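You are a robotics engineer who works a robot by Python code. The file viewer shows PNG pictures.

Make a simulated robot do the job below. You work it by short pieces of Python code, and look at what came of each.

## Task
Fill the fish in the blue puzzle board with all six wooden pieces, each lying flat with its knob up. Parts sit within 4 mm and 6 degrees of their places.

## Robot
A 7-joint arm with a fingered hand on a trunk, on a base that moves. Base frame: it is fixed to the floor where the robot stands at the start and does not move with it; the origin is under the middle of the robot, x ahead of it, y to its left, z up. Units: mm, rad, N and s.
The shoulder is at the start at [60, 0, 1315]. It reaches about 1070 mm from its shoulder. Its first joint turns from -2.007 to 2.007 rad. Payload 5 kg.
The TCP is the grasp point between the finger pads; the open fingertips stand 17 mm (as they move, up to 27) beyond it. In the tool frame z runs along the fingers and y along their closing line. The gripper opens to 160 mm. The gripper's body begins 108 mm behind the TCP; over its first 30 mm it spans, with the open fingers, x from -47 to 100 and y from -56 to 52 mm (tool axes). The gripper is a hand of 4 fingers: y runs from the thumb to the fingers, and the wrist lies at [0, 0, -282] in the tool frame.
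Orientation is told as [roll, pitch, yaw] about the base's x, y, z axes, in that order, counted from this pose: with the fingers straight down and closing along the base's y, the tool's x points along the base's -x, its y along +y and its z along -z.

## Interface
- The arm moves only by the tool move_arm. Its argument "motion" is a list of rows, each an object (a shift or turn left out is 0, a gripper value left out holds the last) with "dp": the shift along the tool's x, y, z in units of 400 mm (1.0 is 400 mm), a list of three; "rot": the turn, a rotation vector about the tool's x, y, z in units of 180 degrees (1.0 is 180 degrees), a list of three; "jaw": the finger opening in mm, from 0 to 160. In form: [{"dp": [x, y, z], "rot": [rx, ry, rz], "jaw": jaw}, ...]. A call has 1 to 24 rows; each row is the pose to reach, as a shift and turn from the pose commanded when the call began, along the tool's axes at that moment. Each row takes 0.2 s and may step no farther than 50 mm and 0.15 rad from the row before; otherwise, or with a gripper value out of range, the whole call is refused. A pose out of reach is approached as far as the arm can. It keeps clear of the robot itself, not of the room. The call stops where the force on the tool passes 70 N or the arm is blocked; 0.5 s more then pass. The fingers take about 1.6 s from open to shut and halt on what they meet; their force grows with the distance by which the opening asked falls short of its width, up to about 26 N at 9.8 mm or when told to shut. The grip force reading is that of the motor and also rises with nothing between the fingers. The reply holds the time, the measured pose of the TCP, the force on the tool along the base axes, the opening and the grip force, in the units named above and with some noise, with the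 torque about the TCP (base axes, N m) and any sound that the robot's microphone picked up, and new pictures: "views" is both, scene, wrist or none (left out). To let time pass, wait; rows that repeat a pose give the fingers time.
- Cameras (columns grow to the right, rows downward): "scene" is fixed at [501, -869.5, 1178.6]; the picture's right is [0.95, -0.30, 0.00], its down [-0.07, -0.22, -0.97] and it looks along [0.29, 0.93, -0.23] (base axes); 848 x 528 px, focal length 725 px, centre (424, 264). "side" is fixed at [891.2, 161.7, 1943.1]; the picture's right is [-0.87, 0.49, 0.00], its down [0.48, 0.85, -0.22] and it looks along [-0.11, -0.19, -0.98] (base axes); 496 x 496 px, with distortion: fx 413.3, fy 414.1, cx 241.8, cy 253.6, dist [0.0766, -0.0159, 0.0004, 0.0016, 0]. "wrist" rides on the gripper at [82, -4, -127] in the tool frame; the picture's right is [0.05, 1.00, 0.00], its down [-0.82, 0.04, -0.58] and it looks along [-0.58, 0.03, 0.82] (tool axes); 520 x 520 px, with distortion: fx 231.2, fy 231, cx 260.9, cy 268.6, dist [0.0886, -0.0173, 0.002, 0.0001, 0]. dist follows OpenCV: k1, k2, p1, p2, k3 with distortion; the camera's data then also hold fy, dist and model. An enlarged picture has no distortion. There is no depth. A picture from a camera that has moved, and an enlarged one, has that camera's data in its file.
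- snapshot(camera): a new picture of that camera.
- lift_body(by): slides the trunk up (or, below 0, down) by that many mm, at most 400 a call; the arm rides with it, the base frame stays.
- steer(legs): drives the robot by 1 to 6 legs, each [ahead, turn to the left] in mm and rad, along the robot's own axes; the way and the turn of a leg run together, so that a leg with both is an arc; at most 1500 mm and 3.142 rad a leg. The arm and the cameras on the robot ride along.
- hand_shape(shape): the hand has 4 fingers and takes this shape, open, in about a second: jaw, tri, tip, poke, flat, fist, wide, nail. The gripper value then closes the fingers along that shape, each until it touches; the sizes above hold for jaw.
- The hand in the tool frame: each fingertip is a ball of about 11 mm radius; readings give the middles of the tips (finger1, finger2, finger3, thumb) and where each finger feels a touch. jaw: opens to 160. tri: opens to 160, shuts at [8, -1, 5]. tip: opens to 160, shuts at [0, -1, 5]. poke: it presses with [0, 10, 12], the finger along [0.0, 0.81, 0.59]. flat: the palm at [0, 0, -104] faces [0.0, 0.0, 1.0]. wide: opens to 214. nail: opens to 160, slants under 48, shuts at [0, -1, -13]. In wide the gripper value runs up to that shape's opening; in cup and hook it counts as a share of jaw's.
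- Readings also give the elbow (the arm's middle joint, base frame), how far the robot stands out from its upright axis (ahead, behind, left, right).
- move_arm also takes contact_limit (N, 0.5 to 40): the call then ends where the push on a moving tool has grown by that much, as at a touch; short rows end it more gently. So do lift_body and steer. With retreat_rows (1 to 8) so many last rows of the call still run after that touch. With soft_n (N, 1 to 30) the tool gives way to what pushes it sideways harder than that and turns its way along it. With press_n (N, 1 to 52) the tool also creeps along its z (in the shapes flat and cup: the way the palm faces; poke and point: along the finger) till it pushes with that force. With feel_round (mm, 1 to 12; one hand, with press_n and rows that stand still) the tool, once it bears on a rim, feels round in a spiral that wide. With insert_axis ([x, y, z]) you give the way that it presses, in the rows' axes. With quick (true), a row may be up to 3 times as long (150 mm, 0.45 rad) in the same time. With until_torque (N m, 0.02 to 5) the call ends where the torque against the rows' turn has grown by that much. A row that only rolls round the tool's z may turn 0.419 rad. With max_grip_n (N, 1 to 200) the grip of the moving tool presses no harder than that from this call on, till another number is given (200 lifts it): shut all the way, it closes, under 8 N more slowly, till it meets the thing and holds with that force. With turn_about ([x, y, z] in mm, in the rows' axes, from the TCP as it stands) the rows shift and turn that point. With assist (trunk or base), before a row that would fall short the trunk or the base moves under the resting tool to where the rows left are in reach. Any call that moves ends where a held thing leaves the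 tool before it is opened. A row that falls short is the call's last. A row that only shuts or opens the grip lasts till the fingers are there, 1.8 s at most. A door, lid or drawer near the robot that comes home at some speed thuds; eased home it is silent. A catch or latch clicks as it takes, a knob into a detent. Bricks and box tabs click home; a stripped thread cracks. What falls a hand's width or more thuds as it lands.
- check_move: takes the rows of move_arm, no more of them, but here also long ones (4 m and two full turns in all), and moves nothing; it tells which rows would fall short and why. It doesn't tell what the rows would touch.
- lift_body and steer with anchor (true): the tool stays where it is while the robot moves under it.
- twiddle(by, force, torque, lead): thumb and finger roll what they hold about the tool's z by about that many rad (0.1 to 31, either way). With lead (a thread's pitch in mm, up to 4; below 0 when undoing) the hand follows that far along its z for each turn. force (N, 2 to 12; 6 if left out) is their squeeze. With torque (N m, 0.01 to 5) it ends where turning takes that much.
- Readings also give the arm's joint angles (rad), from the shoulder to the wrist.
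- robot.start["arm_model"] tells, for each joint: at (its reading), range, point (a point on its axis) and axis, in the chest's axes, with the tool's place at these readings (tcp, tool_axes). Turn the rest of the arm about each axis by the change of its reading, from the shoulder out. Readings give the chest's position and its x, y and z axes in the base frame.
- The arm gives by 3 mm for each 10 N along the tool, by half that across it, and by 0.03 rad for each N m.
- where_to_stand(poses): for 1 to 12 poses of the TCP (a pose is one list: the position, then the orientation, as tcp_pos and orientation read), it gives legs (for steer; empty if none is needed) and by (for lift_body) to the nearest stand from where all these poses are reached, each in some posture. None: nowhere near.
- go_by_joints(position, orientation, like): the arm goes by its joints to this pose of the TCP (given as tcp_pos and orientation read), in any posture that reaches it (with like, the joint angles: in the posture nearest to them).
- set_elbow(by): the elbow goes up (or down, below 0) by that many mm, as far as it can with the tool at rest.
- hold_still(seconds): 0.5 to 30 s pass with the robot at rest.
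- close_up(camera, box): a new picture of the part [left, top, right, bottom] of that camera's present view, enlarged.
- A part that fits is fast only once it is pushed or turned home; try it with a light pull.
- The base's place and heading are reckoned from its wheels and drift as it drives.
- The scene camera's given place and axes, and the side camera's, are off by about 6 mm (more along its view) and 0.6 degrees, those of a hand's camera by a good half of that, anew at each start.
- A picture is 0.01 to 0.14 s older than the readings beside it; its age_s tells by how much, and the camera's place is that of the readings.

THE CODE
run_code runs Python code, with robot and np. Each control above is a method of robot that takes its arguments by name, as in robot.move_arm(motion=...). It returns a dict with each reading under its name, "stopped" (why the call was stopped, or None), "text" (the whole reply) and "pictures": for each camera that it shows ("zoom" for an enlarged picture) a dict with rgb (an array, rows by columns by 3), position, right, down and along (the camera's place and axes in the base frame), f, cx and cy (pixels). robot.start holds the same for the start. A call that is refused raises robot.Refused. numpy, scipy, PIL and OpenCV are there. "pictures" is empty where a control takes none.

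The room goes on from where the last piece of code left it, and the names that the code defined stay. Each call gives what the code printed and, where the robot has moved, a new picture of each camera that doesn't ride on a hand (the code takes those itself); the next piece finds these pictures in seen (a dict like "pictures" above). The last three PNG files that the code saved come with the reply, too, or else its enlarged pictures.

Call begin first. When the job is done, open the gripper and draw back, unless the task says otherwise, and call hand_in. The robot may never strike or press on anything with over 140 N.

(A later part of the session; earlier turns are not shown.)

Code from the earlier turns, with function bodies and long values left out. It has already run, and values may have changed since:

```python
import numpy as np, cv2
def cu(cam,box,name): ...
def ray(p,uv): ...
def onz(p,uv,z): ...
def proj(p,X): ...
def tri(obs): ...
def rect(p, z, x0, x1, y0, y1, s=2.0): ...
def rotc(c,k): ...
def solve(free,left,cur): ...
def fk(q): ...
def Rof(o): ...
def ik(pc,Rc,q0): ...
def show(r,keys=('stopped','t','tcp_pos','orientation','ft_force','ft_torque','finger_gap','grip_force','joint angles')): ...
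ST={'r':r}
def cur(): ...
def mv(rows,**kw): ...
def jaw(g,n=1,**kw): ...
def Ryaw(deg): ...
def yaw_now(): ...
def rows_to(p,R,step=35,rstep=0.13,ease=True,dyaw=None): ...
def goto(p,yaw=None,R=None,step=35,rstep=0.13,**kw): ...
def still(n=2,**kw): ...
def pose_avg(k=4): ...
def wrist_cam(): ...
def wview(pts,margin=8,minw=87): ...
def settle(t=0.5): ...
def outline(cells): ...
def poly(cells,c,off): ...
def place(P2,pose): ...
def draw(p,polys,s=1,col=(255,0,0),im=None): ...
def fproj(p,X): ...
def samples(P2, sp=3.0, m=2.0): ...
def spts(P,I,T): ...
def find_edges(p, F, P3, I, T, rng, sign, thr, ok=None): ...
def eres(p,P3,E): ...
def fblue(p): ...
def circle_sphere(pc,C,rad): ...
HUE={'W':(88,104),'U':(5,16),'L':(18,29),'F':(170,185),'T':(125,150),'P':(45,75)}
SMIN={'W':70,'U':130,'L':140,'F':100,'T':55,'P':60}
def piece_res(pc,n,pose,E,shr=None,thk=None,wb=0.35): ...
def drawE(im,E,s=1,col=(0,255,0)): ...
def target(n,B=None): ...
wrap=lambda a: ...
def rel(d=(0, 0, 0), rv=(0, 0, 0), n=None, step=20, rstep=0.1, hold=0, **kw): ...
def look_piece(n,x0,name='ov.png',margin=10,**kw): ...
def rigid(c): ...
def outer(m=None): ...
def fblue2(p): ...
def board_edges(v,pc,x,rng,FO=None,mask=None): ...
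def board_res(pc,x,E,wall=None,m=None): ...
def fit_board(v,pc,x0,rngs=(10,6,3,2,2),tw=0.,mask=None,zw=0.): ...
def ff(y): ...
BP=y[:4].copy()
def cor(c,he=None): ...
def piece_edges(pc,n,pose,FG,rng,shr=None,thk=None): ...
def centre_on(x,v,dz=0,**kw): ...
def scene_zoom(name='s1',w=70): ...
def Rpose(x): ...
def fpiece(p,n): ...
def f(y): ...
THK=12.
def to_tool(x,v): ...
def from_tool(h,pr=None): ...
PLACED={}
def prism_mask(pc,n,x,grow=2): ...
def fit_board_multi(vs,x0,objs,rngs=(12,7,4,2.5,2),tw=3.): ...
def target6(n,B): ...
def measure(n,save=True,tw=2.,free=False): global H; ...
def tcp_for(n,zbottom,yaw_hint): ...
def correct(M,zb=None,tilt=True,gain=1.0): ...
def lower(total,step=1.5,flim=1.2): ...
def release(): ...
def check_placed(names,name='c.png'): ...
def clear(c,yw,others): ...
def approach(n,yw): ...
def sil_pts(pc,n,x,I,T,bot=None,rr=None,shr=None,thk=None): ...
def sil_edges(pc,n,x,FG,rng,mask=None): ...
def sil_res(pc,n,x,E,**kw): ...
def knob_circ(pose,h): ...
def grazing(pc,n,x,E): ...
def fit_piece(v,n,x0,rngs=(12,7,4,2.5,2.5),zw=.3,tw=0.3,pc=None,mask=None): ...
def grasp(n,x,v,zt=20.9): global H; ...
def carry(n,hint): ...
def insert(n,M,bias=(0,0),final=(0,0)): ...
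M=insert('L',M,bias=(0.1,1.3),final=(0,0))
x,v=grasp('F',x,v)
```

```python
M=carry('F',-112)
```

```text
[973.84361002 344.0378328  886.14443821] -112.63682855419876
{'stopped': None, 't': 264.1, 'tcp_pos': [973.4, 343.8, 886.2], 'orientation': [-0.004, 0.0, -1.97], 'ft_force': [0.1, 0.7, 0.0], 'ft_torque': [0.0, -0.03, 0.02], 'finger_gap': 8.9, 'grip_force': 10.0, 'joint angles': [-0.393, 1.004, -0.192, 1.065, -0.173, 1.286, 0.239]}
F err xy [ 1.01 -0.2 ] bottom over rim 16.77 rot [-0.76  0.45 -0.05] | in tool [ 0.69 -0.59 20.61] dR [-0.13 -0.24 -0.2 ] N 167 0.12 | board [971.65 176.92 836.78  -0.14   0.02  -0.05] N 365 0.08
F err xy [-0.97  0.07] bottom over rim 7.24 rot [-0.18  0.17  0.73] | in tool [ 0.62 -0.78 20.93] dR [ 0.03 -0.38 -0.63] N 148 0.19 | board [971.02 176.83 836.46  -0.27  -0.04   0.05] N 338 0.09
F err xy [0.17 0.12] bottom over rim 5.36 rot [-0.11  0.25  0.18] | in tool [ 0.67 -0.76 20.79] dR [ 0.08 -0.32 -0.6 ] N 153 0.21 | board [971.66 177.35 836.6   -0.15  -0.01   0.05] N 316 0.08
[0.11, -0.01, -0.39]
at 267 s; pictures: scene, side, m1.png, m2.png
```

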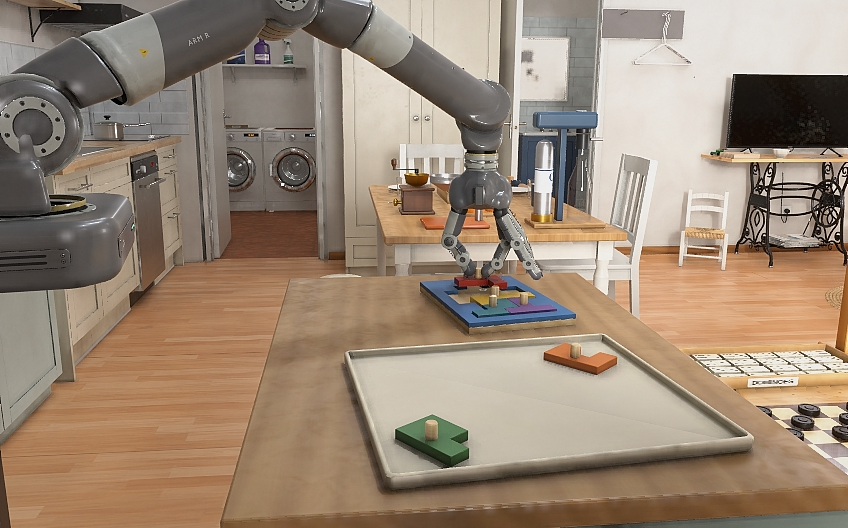

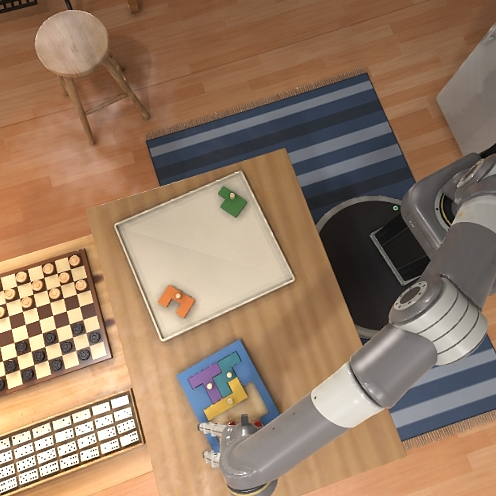

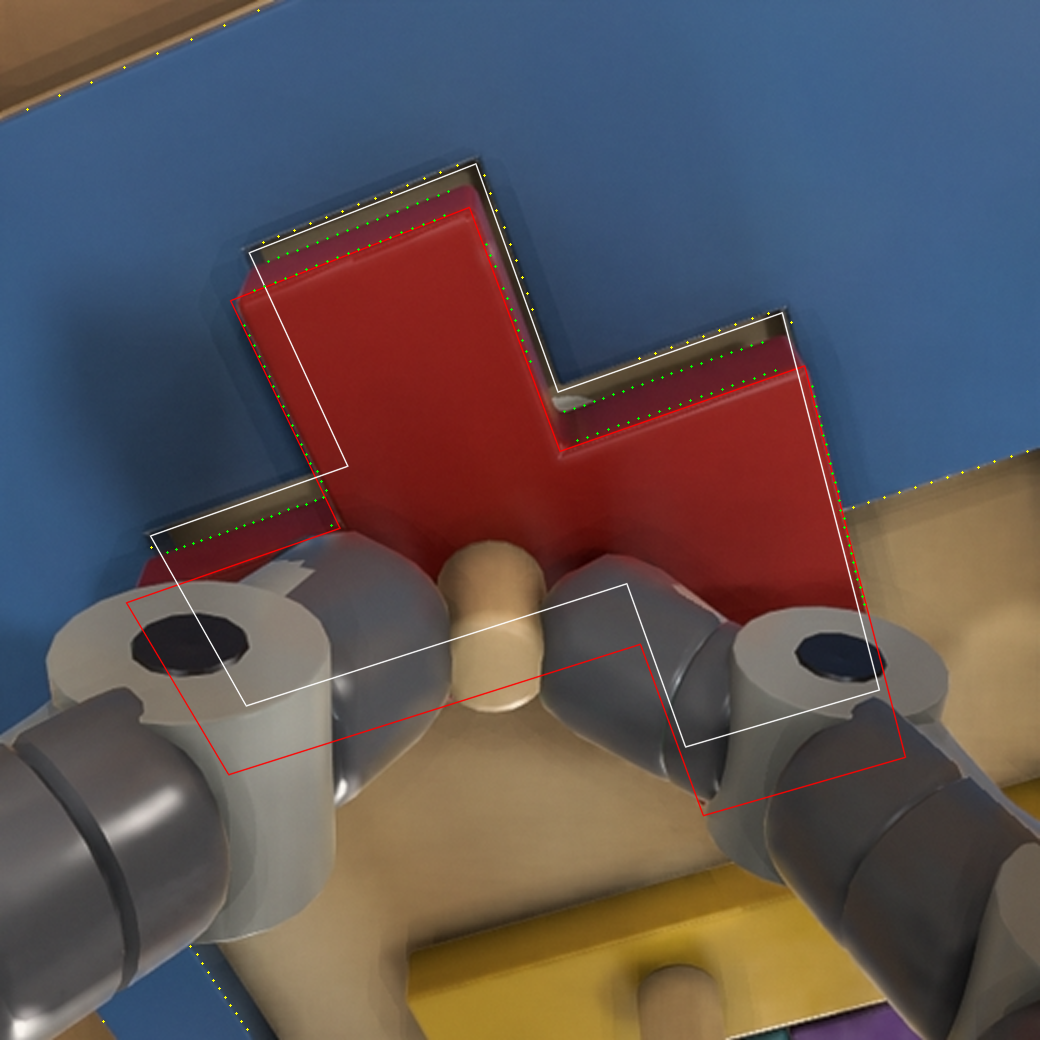

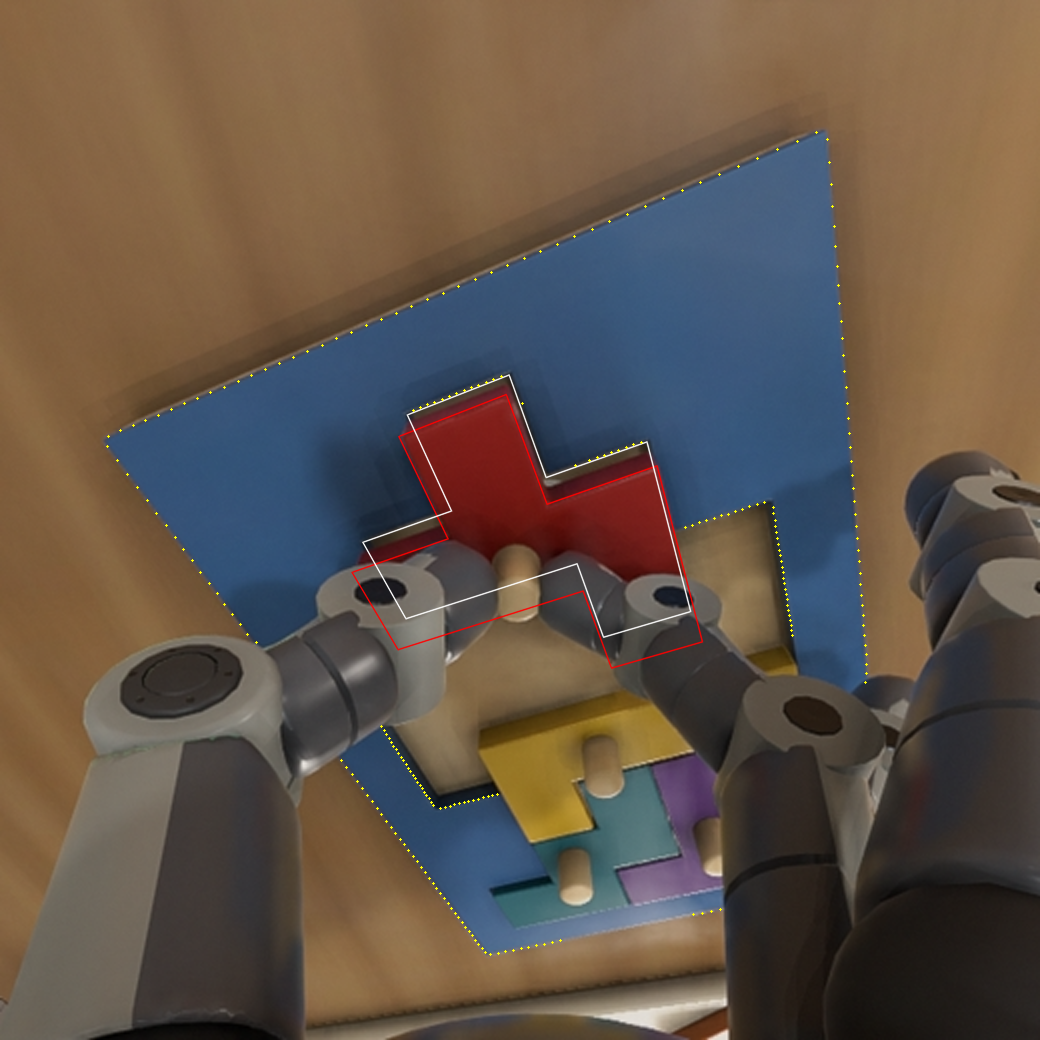

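```python
M=insert('F',M,bias=(0,-0.3),final=(0.1,0.35)); a=scene_zoom()
```

```text
F err xy [ 0.15 -0.23] bottom over rim 5.22 rot [-0.19  0.24 -0.31] | in tool [ 0.63 -0.8  20.89] dR [ 0.05 -0.37 -0.6 ] N 148 0.22 | board [971.63 177.4  836.51  -0.18   0.03  -0.02] N 321 0.09
down 1.5 z 873.5 F [-0.07 -0.03 -1.05] gap 7.8
down 3.0 z 872.7 F [ 0.02 -0.01 -0.6 ] gap 7.8
down 3.6 z 872.1 F [-0.3  -0.08 -0.22] gap 7.8
F err xy [ 0.39 -0.1 ] bottom over rim 2.43 rot [-0.01  0.11 -0.24] | in tool [ 0.79 -0.69 20.58] dR [ 0.01 -0.16 -0.66] N 159 0.19 | board [972.52 176.78 837.    -0.19   0.04  -0.01] N 310 0.09
down 1.5 z 869.7 F [-0.12  0.33 -0.24] gap 7.7
down 3.0 z 867.9 F [-0.62 -0.35 -0.1 ] gap 7.3
down 4.5 z 866.7 F [ 0.07  0.17 -0.06] gap 7.3
down 6.0 z 866.1 F [-0.23 -0.4  -0.4 ] gap 7.3
down 6.9 z 864.5 F [-0.22  0.17 -0.56] gap 7.3
F err xy [ 0.49 -0.99] bottom over rim -5.63 rot [ 0.77  0.41 -0.19] | in tool [-0.26 -0.13 20.87] dR [ 0.55  0.45 -0.73] N 142 0.21 | board [971.38 177.77 837.21  -0.17   0.02  -0.06] N 264 0.09
F err xy [-0.6  -0.66] bottom over rim -4.82 rot [ 0.62  0.13 -0.09] | in tool [-0.37 -0.18 20.86] dR [ 0.41  0.4  -0.77] N 137 0.13 | board [972.22 178.76 836.26  -0.21   0.07   0.11] N 282 0.09
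F err xy [-0.52 -0.67] bottom over rim -4.96 rot [ 0.31  0.06 -0.01] | in tool [-0.45 -0.14 20.71] dR [ 0.21  0.15 -0.85] N 140 0.09 | board [972.28 178.78 836.23  -0.17   0.07   0.09] N 282 0.10
F err xy [-0.21 -0.75] bottom over rim -5.26 rot [-0.4   0.06  0.04] | in tool [-1.12  0.03 20.84] dR [-0.08 -0.48 -0.9 ] N 138 0.21 | board [972.89 176.58 837.76  -0.16   0.09   0.07] N 274 0.09
down 1.0 z 865.5 F [-0.57 -1.49  0.41] gap 7.3
F err xy [ 0.43 -0.77] bottom over rim -5.14 rot [ 0.08  0.24 -0.05] | in tool [-1.36  0.33 20.54] dR [ 0.1  -0.07 -0.87] N 119 0.14 | board [972.72 176.66 837.93  -0.17   0.05  -0.1 ] N 263 0.09
at 280 s; pictures: scene, side, m1.png, m2.png, s1.png
```

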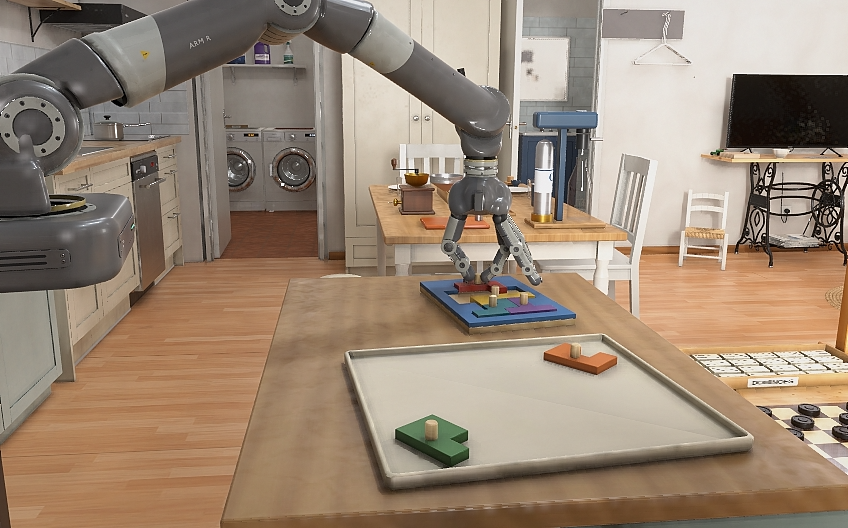

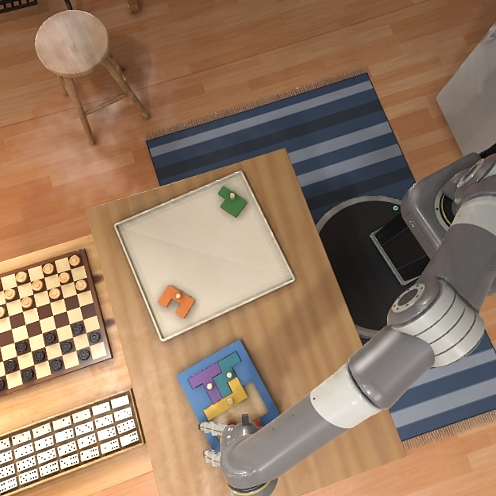

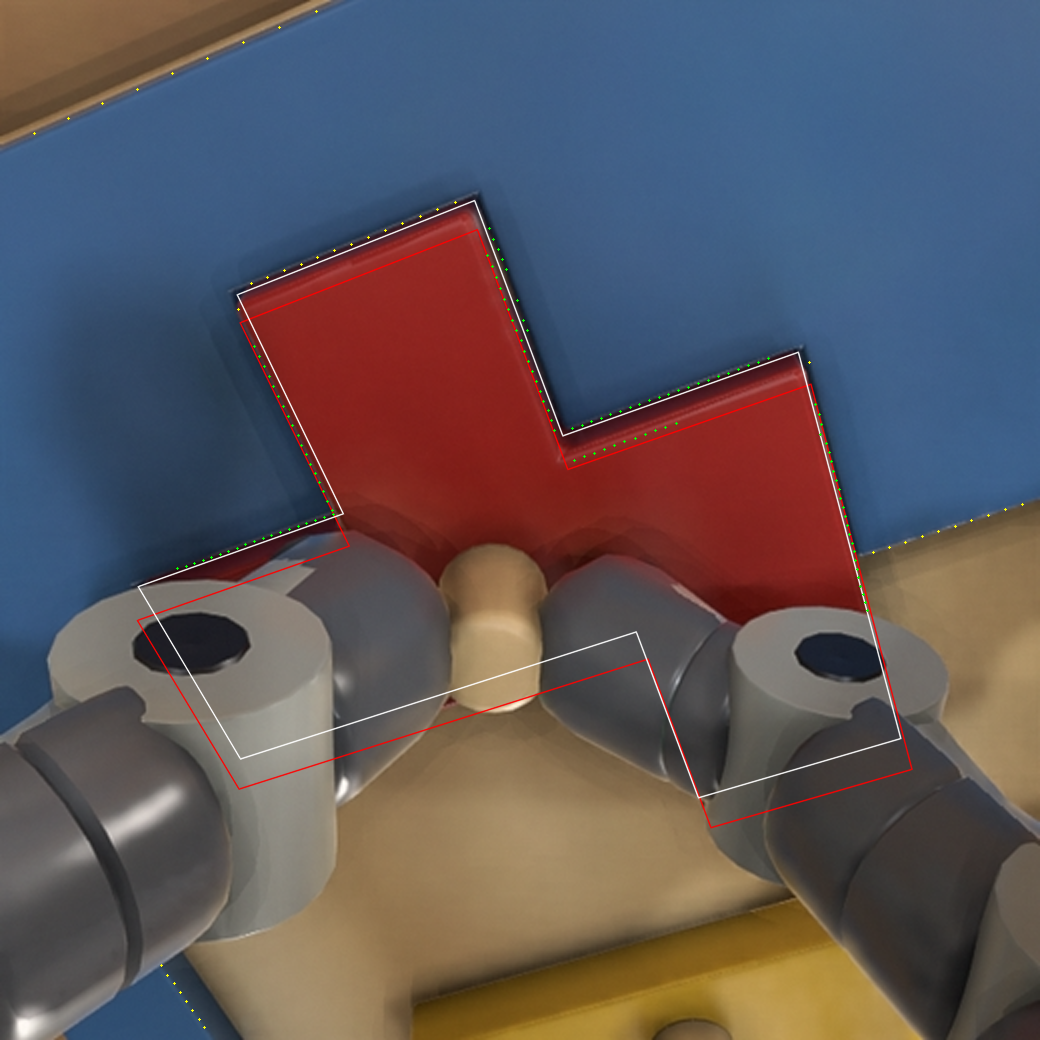

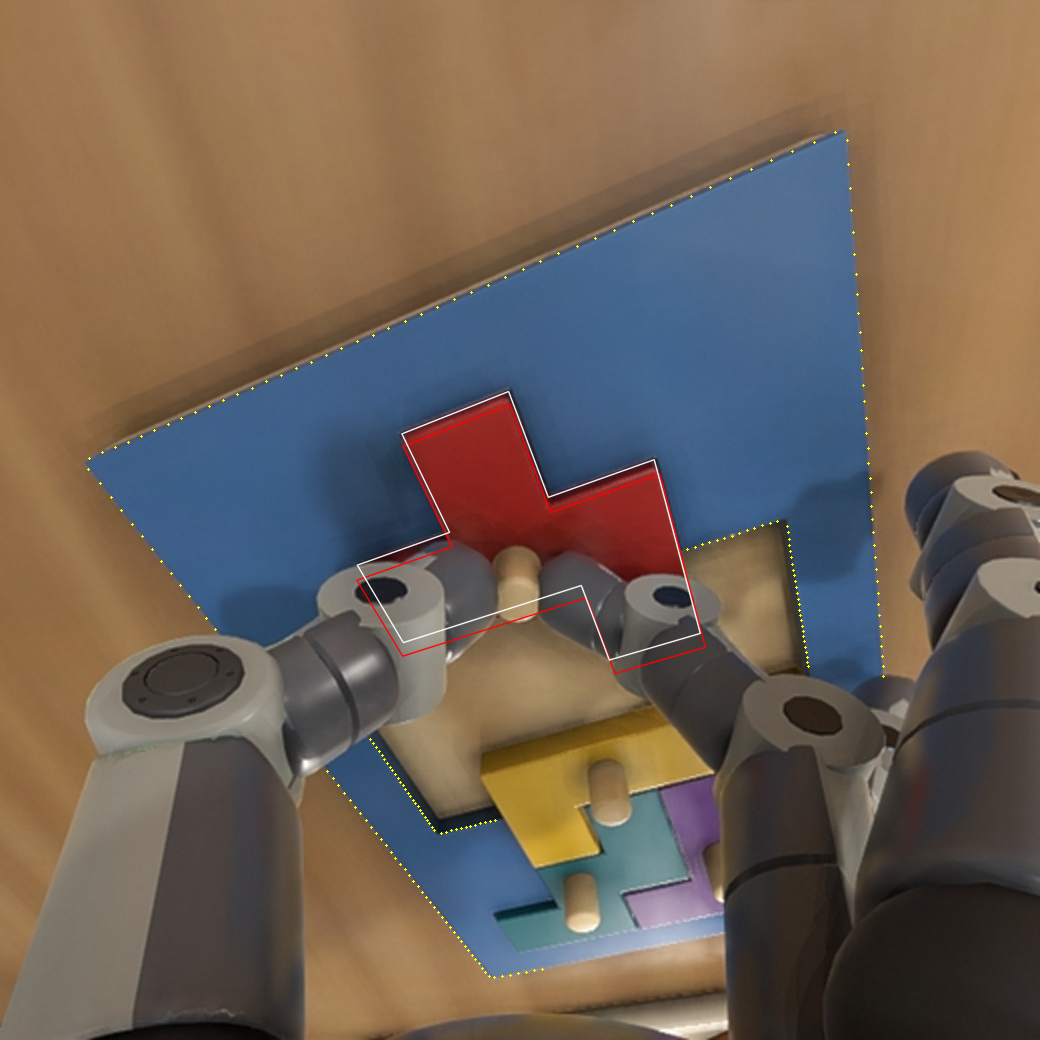

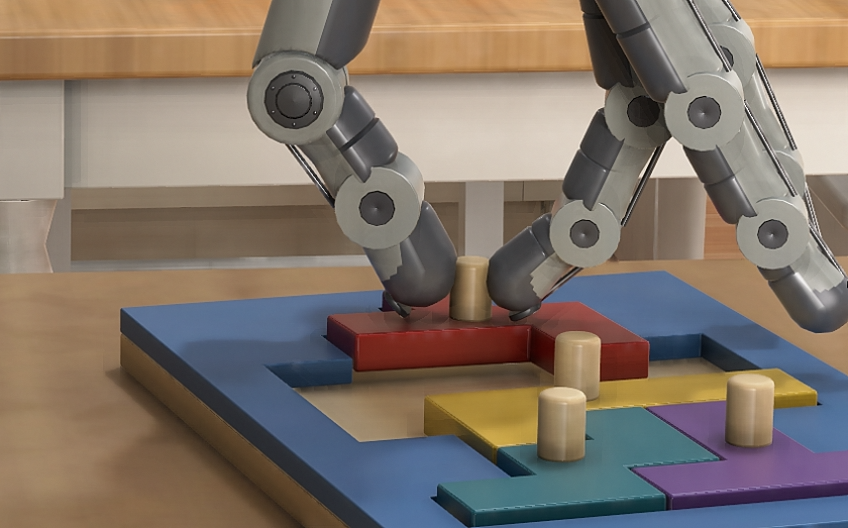

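```python
_sil_edges=sil_edges; FL={'nobot':False}
def sil_edges(pc,n,x,FG,rng,mask=None):
    E=_sil_edges(pc,n,x,FG,rng,mask)
    inboard=x[1]>130 and x[2]-THK<BP[2]+4.5
    if inboard: E=tuple(a[E[4]!=1] for a in E)
    return E
M=measure('F',save=False)
r=rel((0,-0.6,0)); r=settle(); print(r['mean force']); M=measure('F',save=False)
def lower(total,step=1.5,flim=1.2):
    s=0
    while s<total-1e-6:
        d=min(step,total-s); r=rel((0,0,-d)); r=settle(); s+=d
        f=np.array(r['mean force']); print(f"down {s:.1f} z {r['tcp_pos'][2]} F {f} gap {r['finger_gap']}")
        if f[2]>flim or np.hypot(*f[:2])>2 or r['stopped']: break
    return s
s=lower(5,1.0); M=measure('F'); a=scene_zoom()
```

```text
F err xy [ 0.39 -0.09] bottom over rim -5.28 rot [ 0.22  0.2  -0.  ] | in tool [-0.76  0.06 20.69] dR [ 0.14  0.07 -0.91] N 98 0.12 | board [972.73 176.64 837.89  -0.17   0.06  -0.07] N 249 0.08
[-0.17, -1.45, 0.32]
F err xy [ 0.43 -0.08] bottom over rim -5.29 rot [ 0.26  0.21 -0.05] | in tool [-0.73  0.06 20.7 ] dR [ 0.15  0.09 -0.87] N 97 0.09 | board [972.72 176.65 837.91  -0.17   0.06  -0.08] N 250 0.09
down 1.0 z 863.6 F [-0.07 -0.91 -0.37] gap 7.3
down 2.0 z 863.2 F [-0.76 -1.51  0.47] gap 7.2
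down 3.0 z 862.9 F [-0.26 -1.64  2.18] gap 7.3
F err xy [0.56 2.56] bottom over rim -7.25 rot [0.39 0.   0.05] | in tool [ 2.05 -1.07 20.28] dR [ 0.05  0.26 -0.97] N 87 0.09 | board [972.59 176.3  837.86  -0.16   0.01  -0.09] N 247 0.09
at 283 s; pictures: scene, side, m1.png, m2.png, s1.png
```

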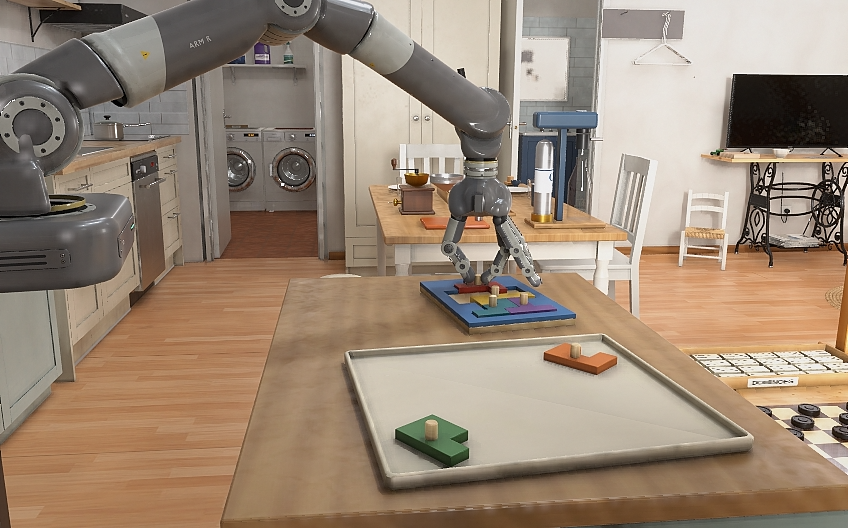

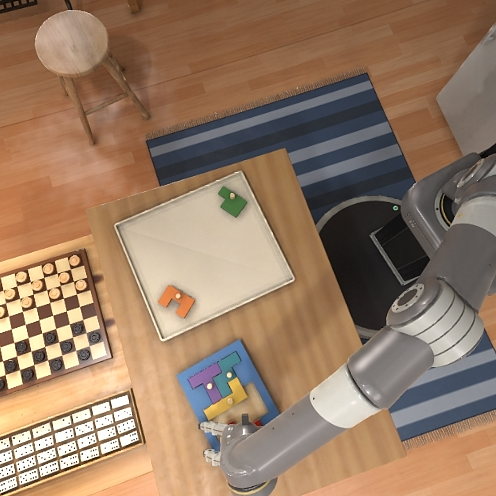

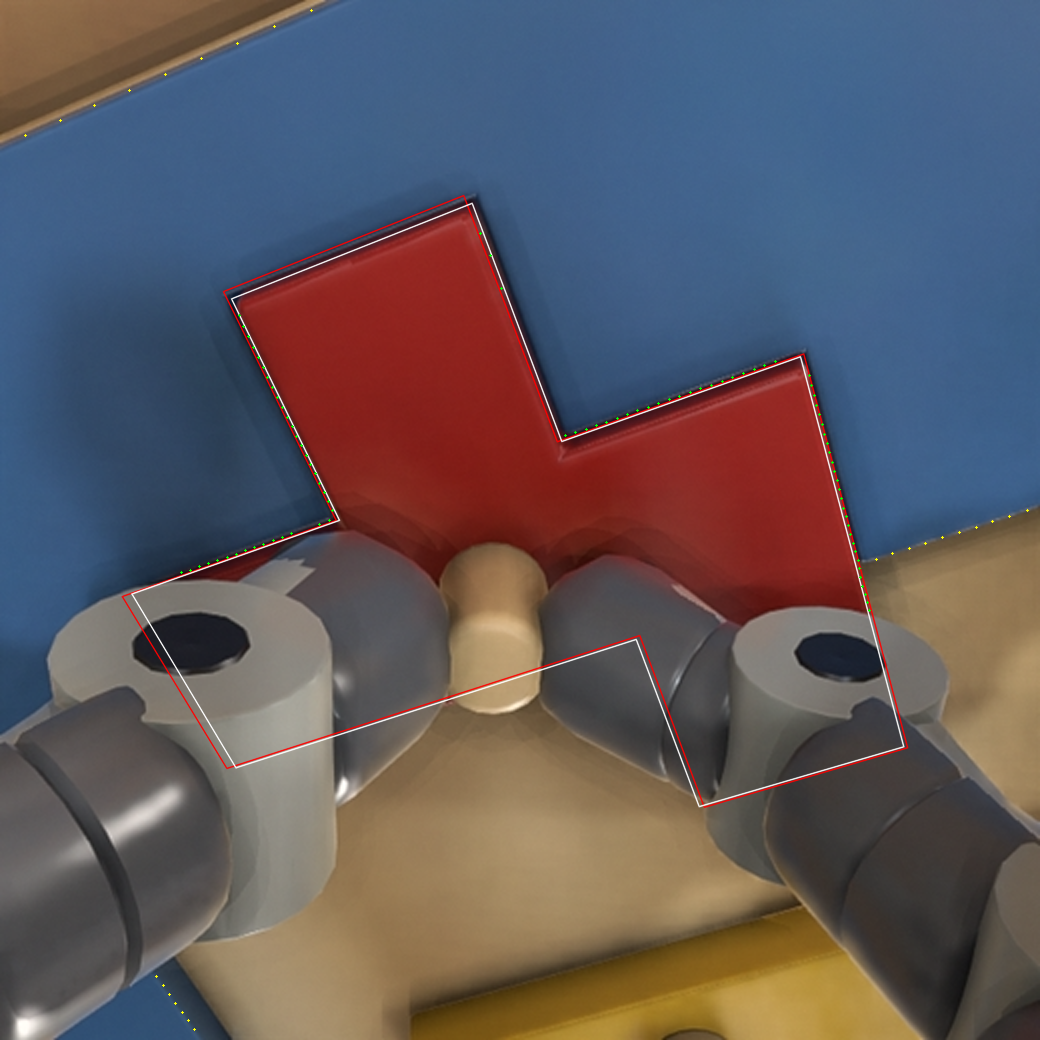

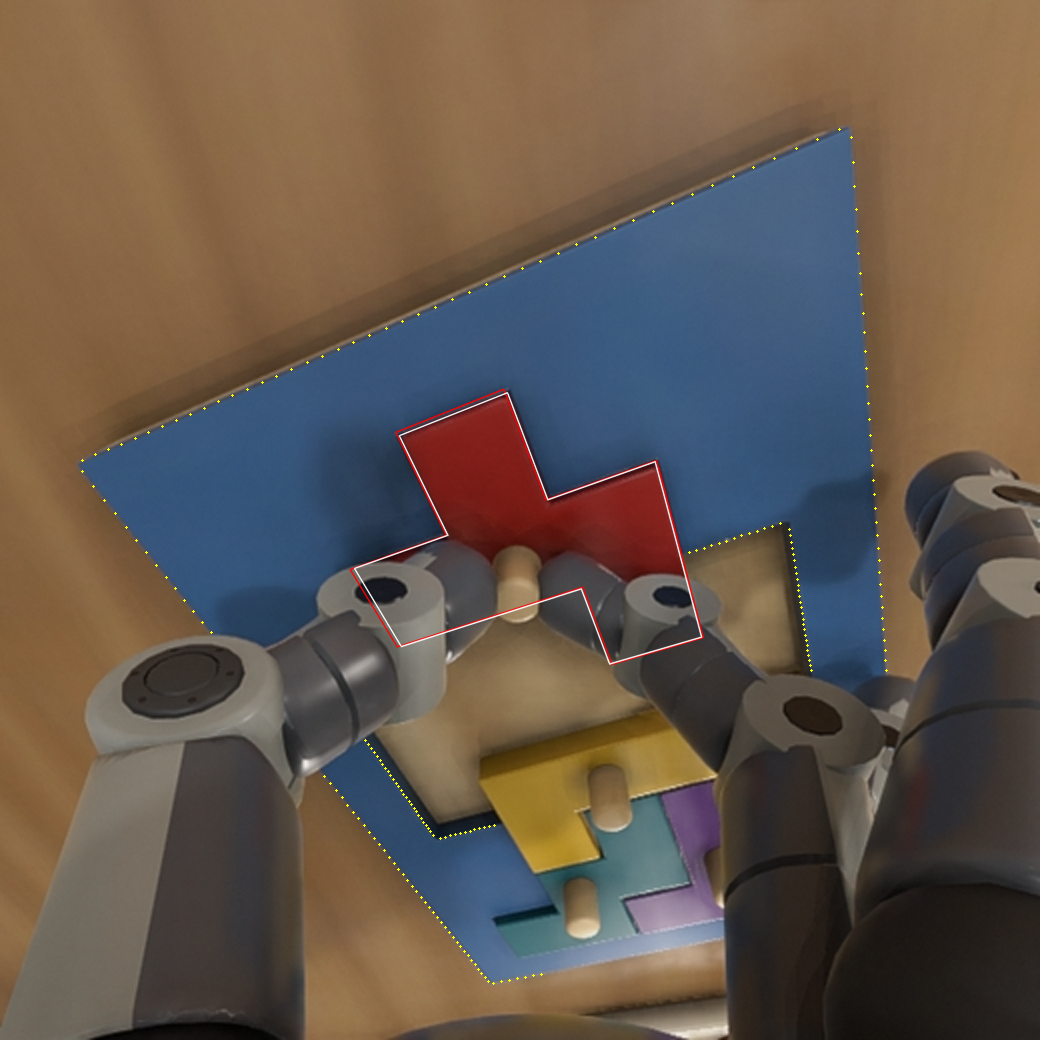

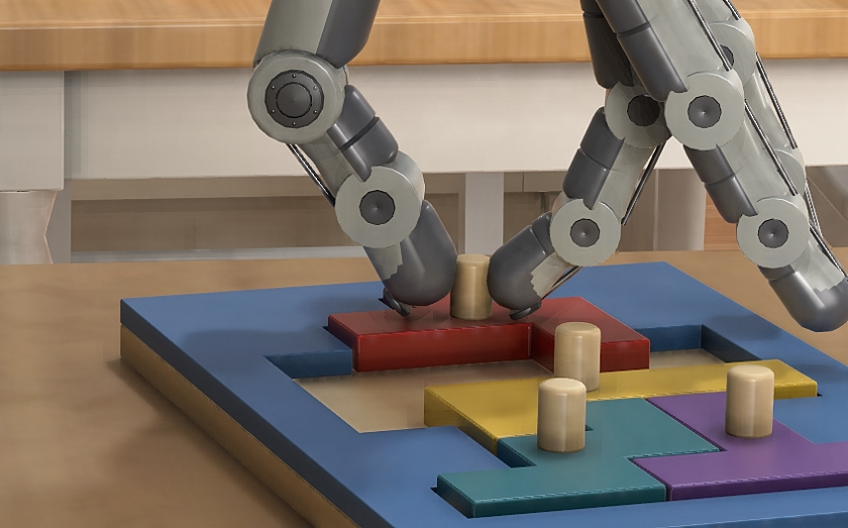

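```python
r=rel((0,-0.3,-0.5)); r=settle(); print(r['mean force'])
r=rel((0,0,0.6)); r=release(); r=jaw(90,2); r=settle(); PLACED['F']=target('F')+[0,0,4,0]; B=check_placed('FL')
x,v=approach('U',-59); a=cu('scene',[420,270,560,335],'s1')
```

```text
[-0.04, -0.87, 2.58]
opened 15.6 5.6 [0.9, 0.9, 1.2] [[30.3, 115.8, -8.6], [-0.9, 13.5, 5.3], [-30.4, 115.3, -6.5], [-0.1, -18.0, 2.9]]
board [973.47 177.46 835.94  -0.15   0.04   0.05] 463 0.16
F off [-0.16  1.3   4.24] rot [ 0.22 -0.2  -0.09] 197 0.21
L off [-0.25 -0.69  4.  ] rot [ 0.01  0.06 -0.05] 129 0.18
U pose [968.11 -33.34 834.7   30.42] in tool [-2.26  0.88 79.69] N 276 0.24
U pose [968.18 -33.24 834.77  30.46] in tool [ 0.97 -0.48 42.63] N 253 0.24
U pose [968.13 -33.52 834.25  30.51] in tool [ 0.47 -0.07 24.75] N 248 0.25
{'stopped': None, 't': 300.6, 'tcp_pos': [968.5, -34.0, 859.0], 'orientation': [0.0, 0.005, -1.031], 'ft_force': [-0.2, 0.1, 0.5], 'ft_torque': [-0.03, -0.02, 0.0], 'finger_gap': 29.2, 'grip_force': 0.0, 'joint angles': [0.253, 0.99, 0.009, 1.15, -0.328, 1.178, -1.112]}
at 301 s; pictures: scene, side, c.png, a.png, s1.png
```

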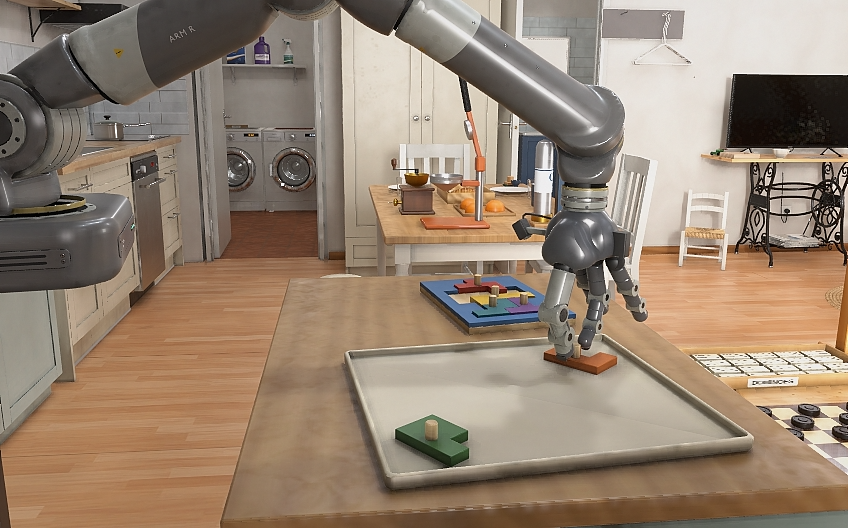

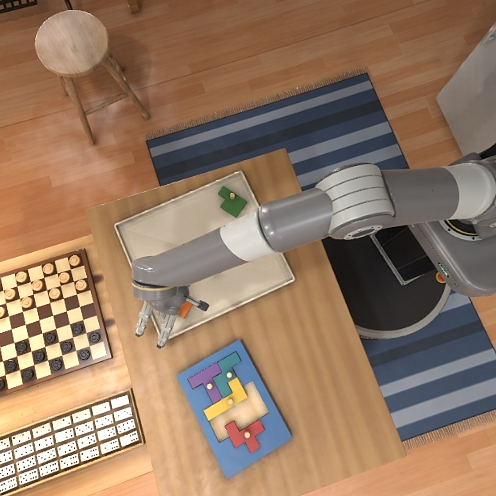

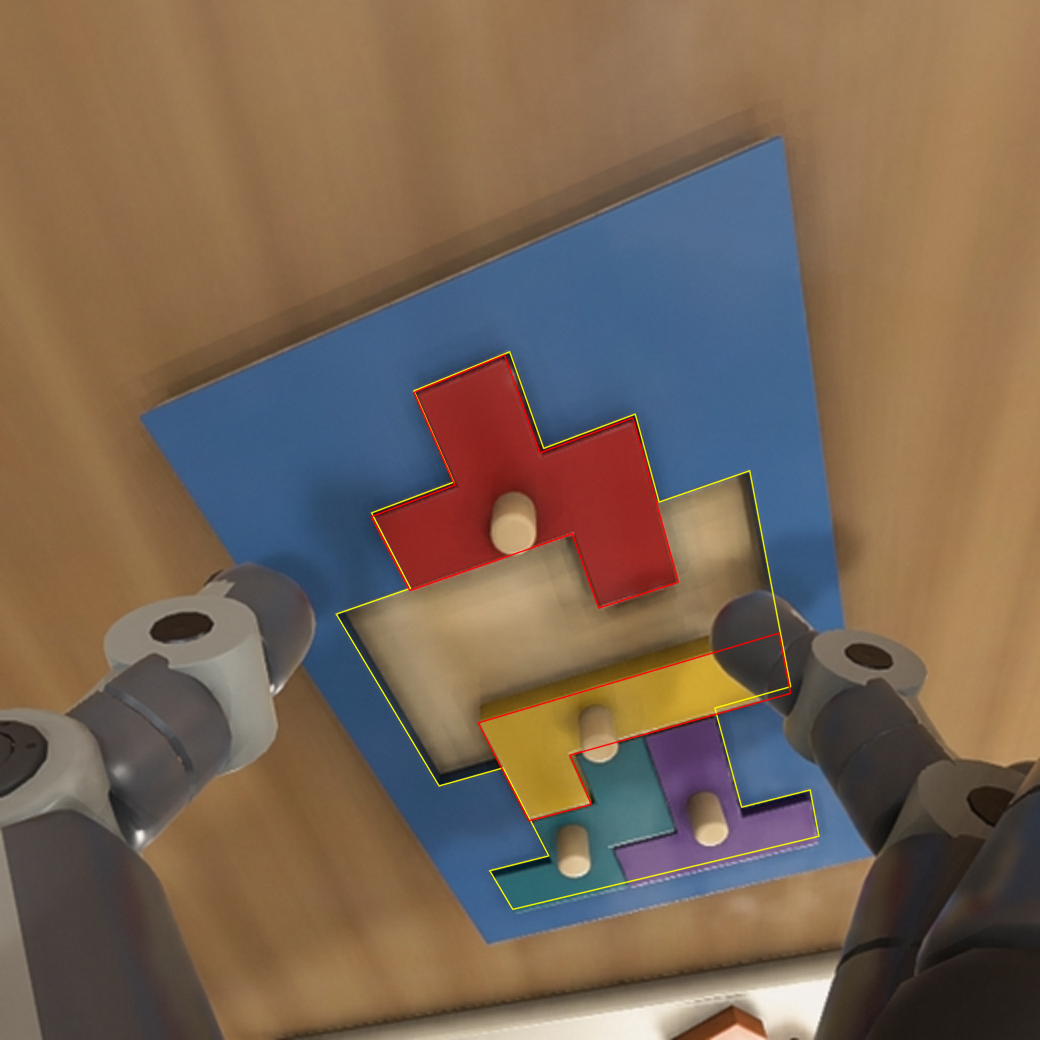

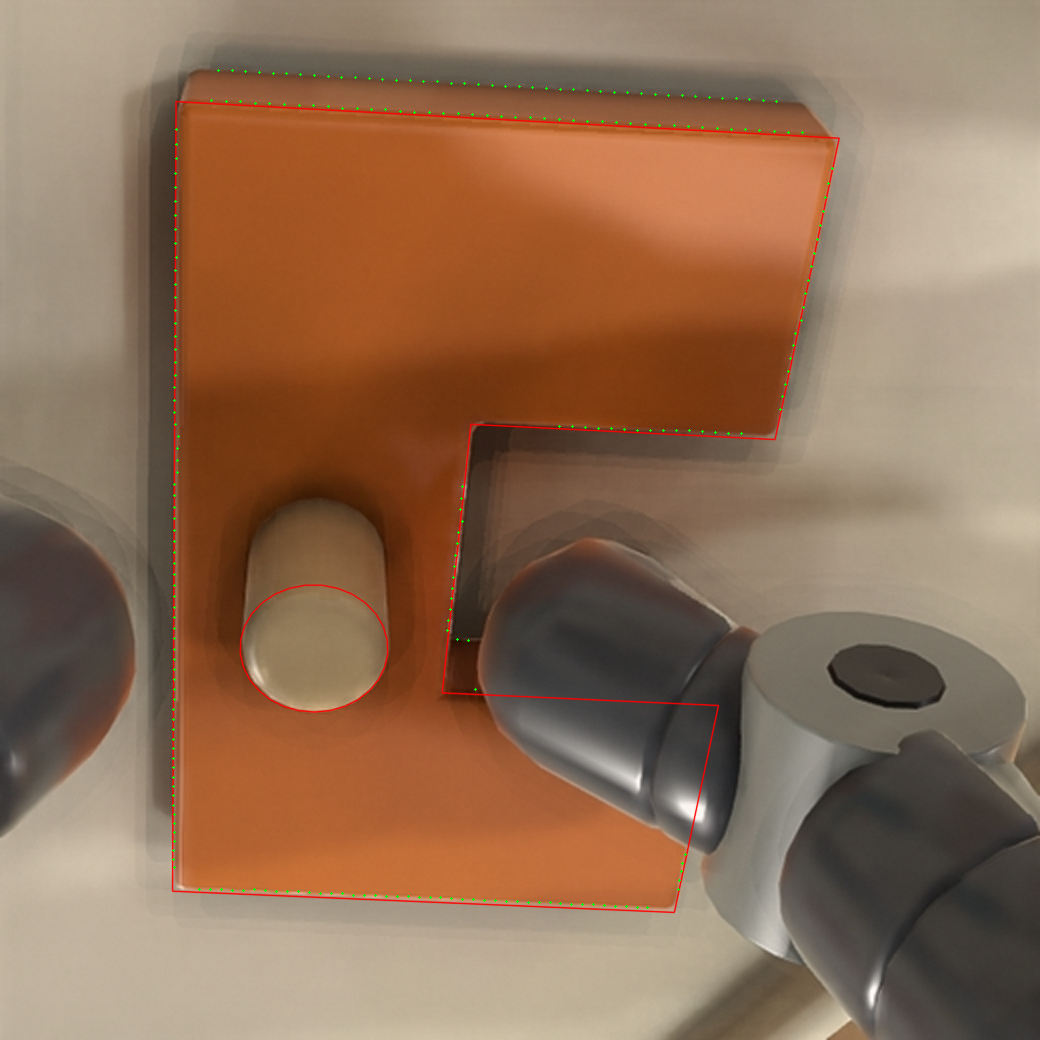

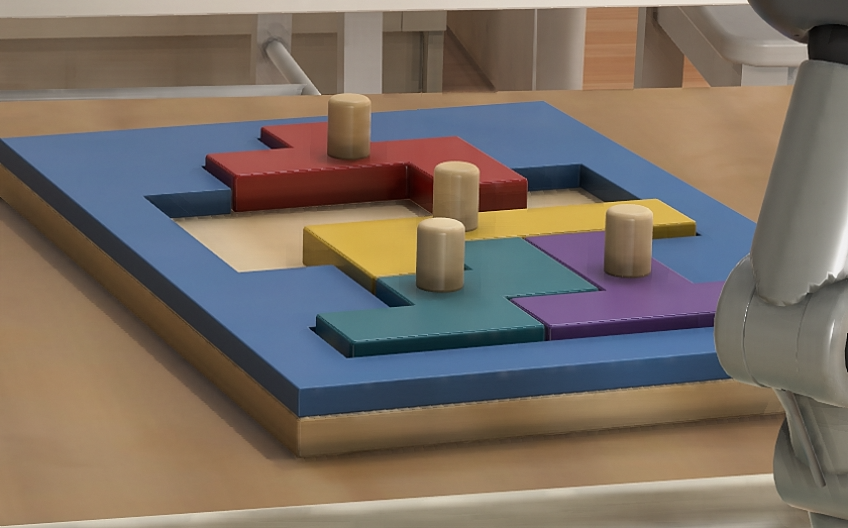

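```python
def release():
    r=rel((0,0,0.5)); r=mv([{'jaw':17}]*3); r=settle()
    print('opened',r['finger_gap'],r['grip_force'],r['mean force'],r.get('touch'))
    if r['grip_force']>1: r=mv([{'jaw':21}]*3); r=settle(); print('opened',r['finger_gap'],r['grip_force'])
    r=rel((0,0,1.5)); r=mv([{'jaw':25}]*3)
    r=rel((0,0,30),step=6); r=rel((0,0,25),step=12); return settle()
x,v=grasp('U',x,v); a=scene_zoom()
```

```text
F [-0.06, -0.06, 0.28] None
U pose [968.12 -33.86 834.17  30.51] in tool [ 0.56 -0.05 20.73] N 253 0.3
11.3 10.1 [None, [0.3, 7.2, 4.8], None, [-1.0, -5.5, 4.1]] [-0.34, 0.48, -0.25]
U pose [968.22 -33.98 834.6   30.87  -0.23   0.08] in tool [ 0.41 -0.02 20.3 ] N 198 0.28
11.3 9.6 [None, [0.3, 6.9, 5.3], None, [-0.1, -6.9, 4.4]] [0.13, -0.01, 0.15]
U pose [968.49 -34.68 858.28  30.43  -0.97   1.26] in tool [ 0.52 -0.22 20.02] N 209 0.23
at 307 s; pictures: scene, side, a.png, b.png, s1.png
```

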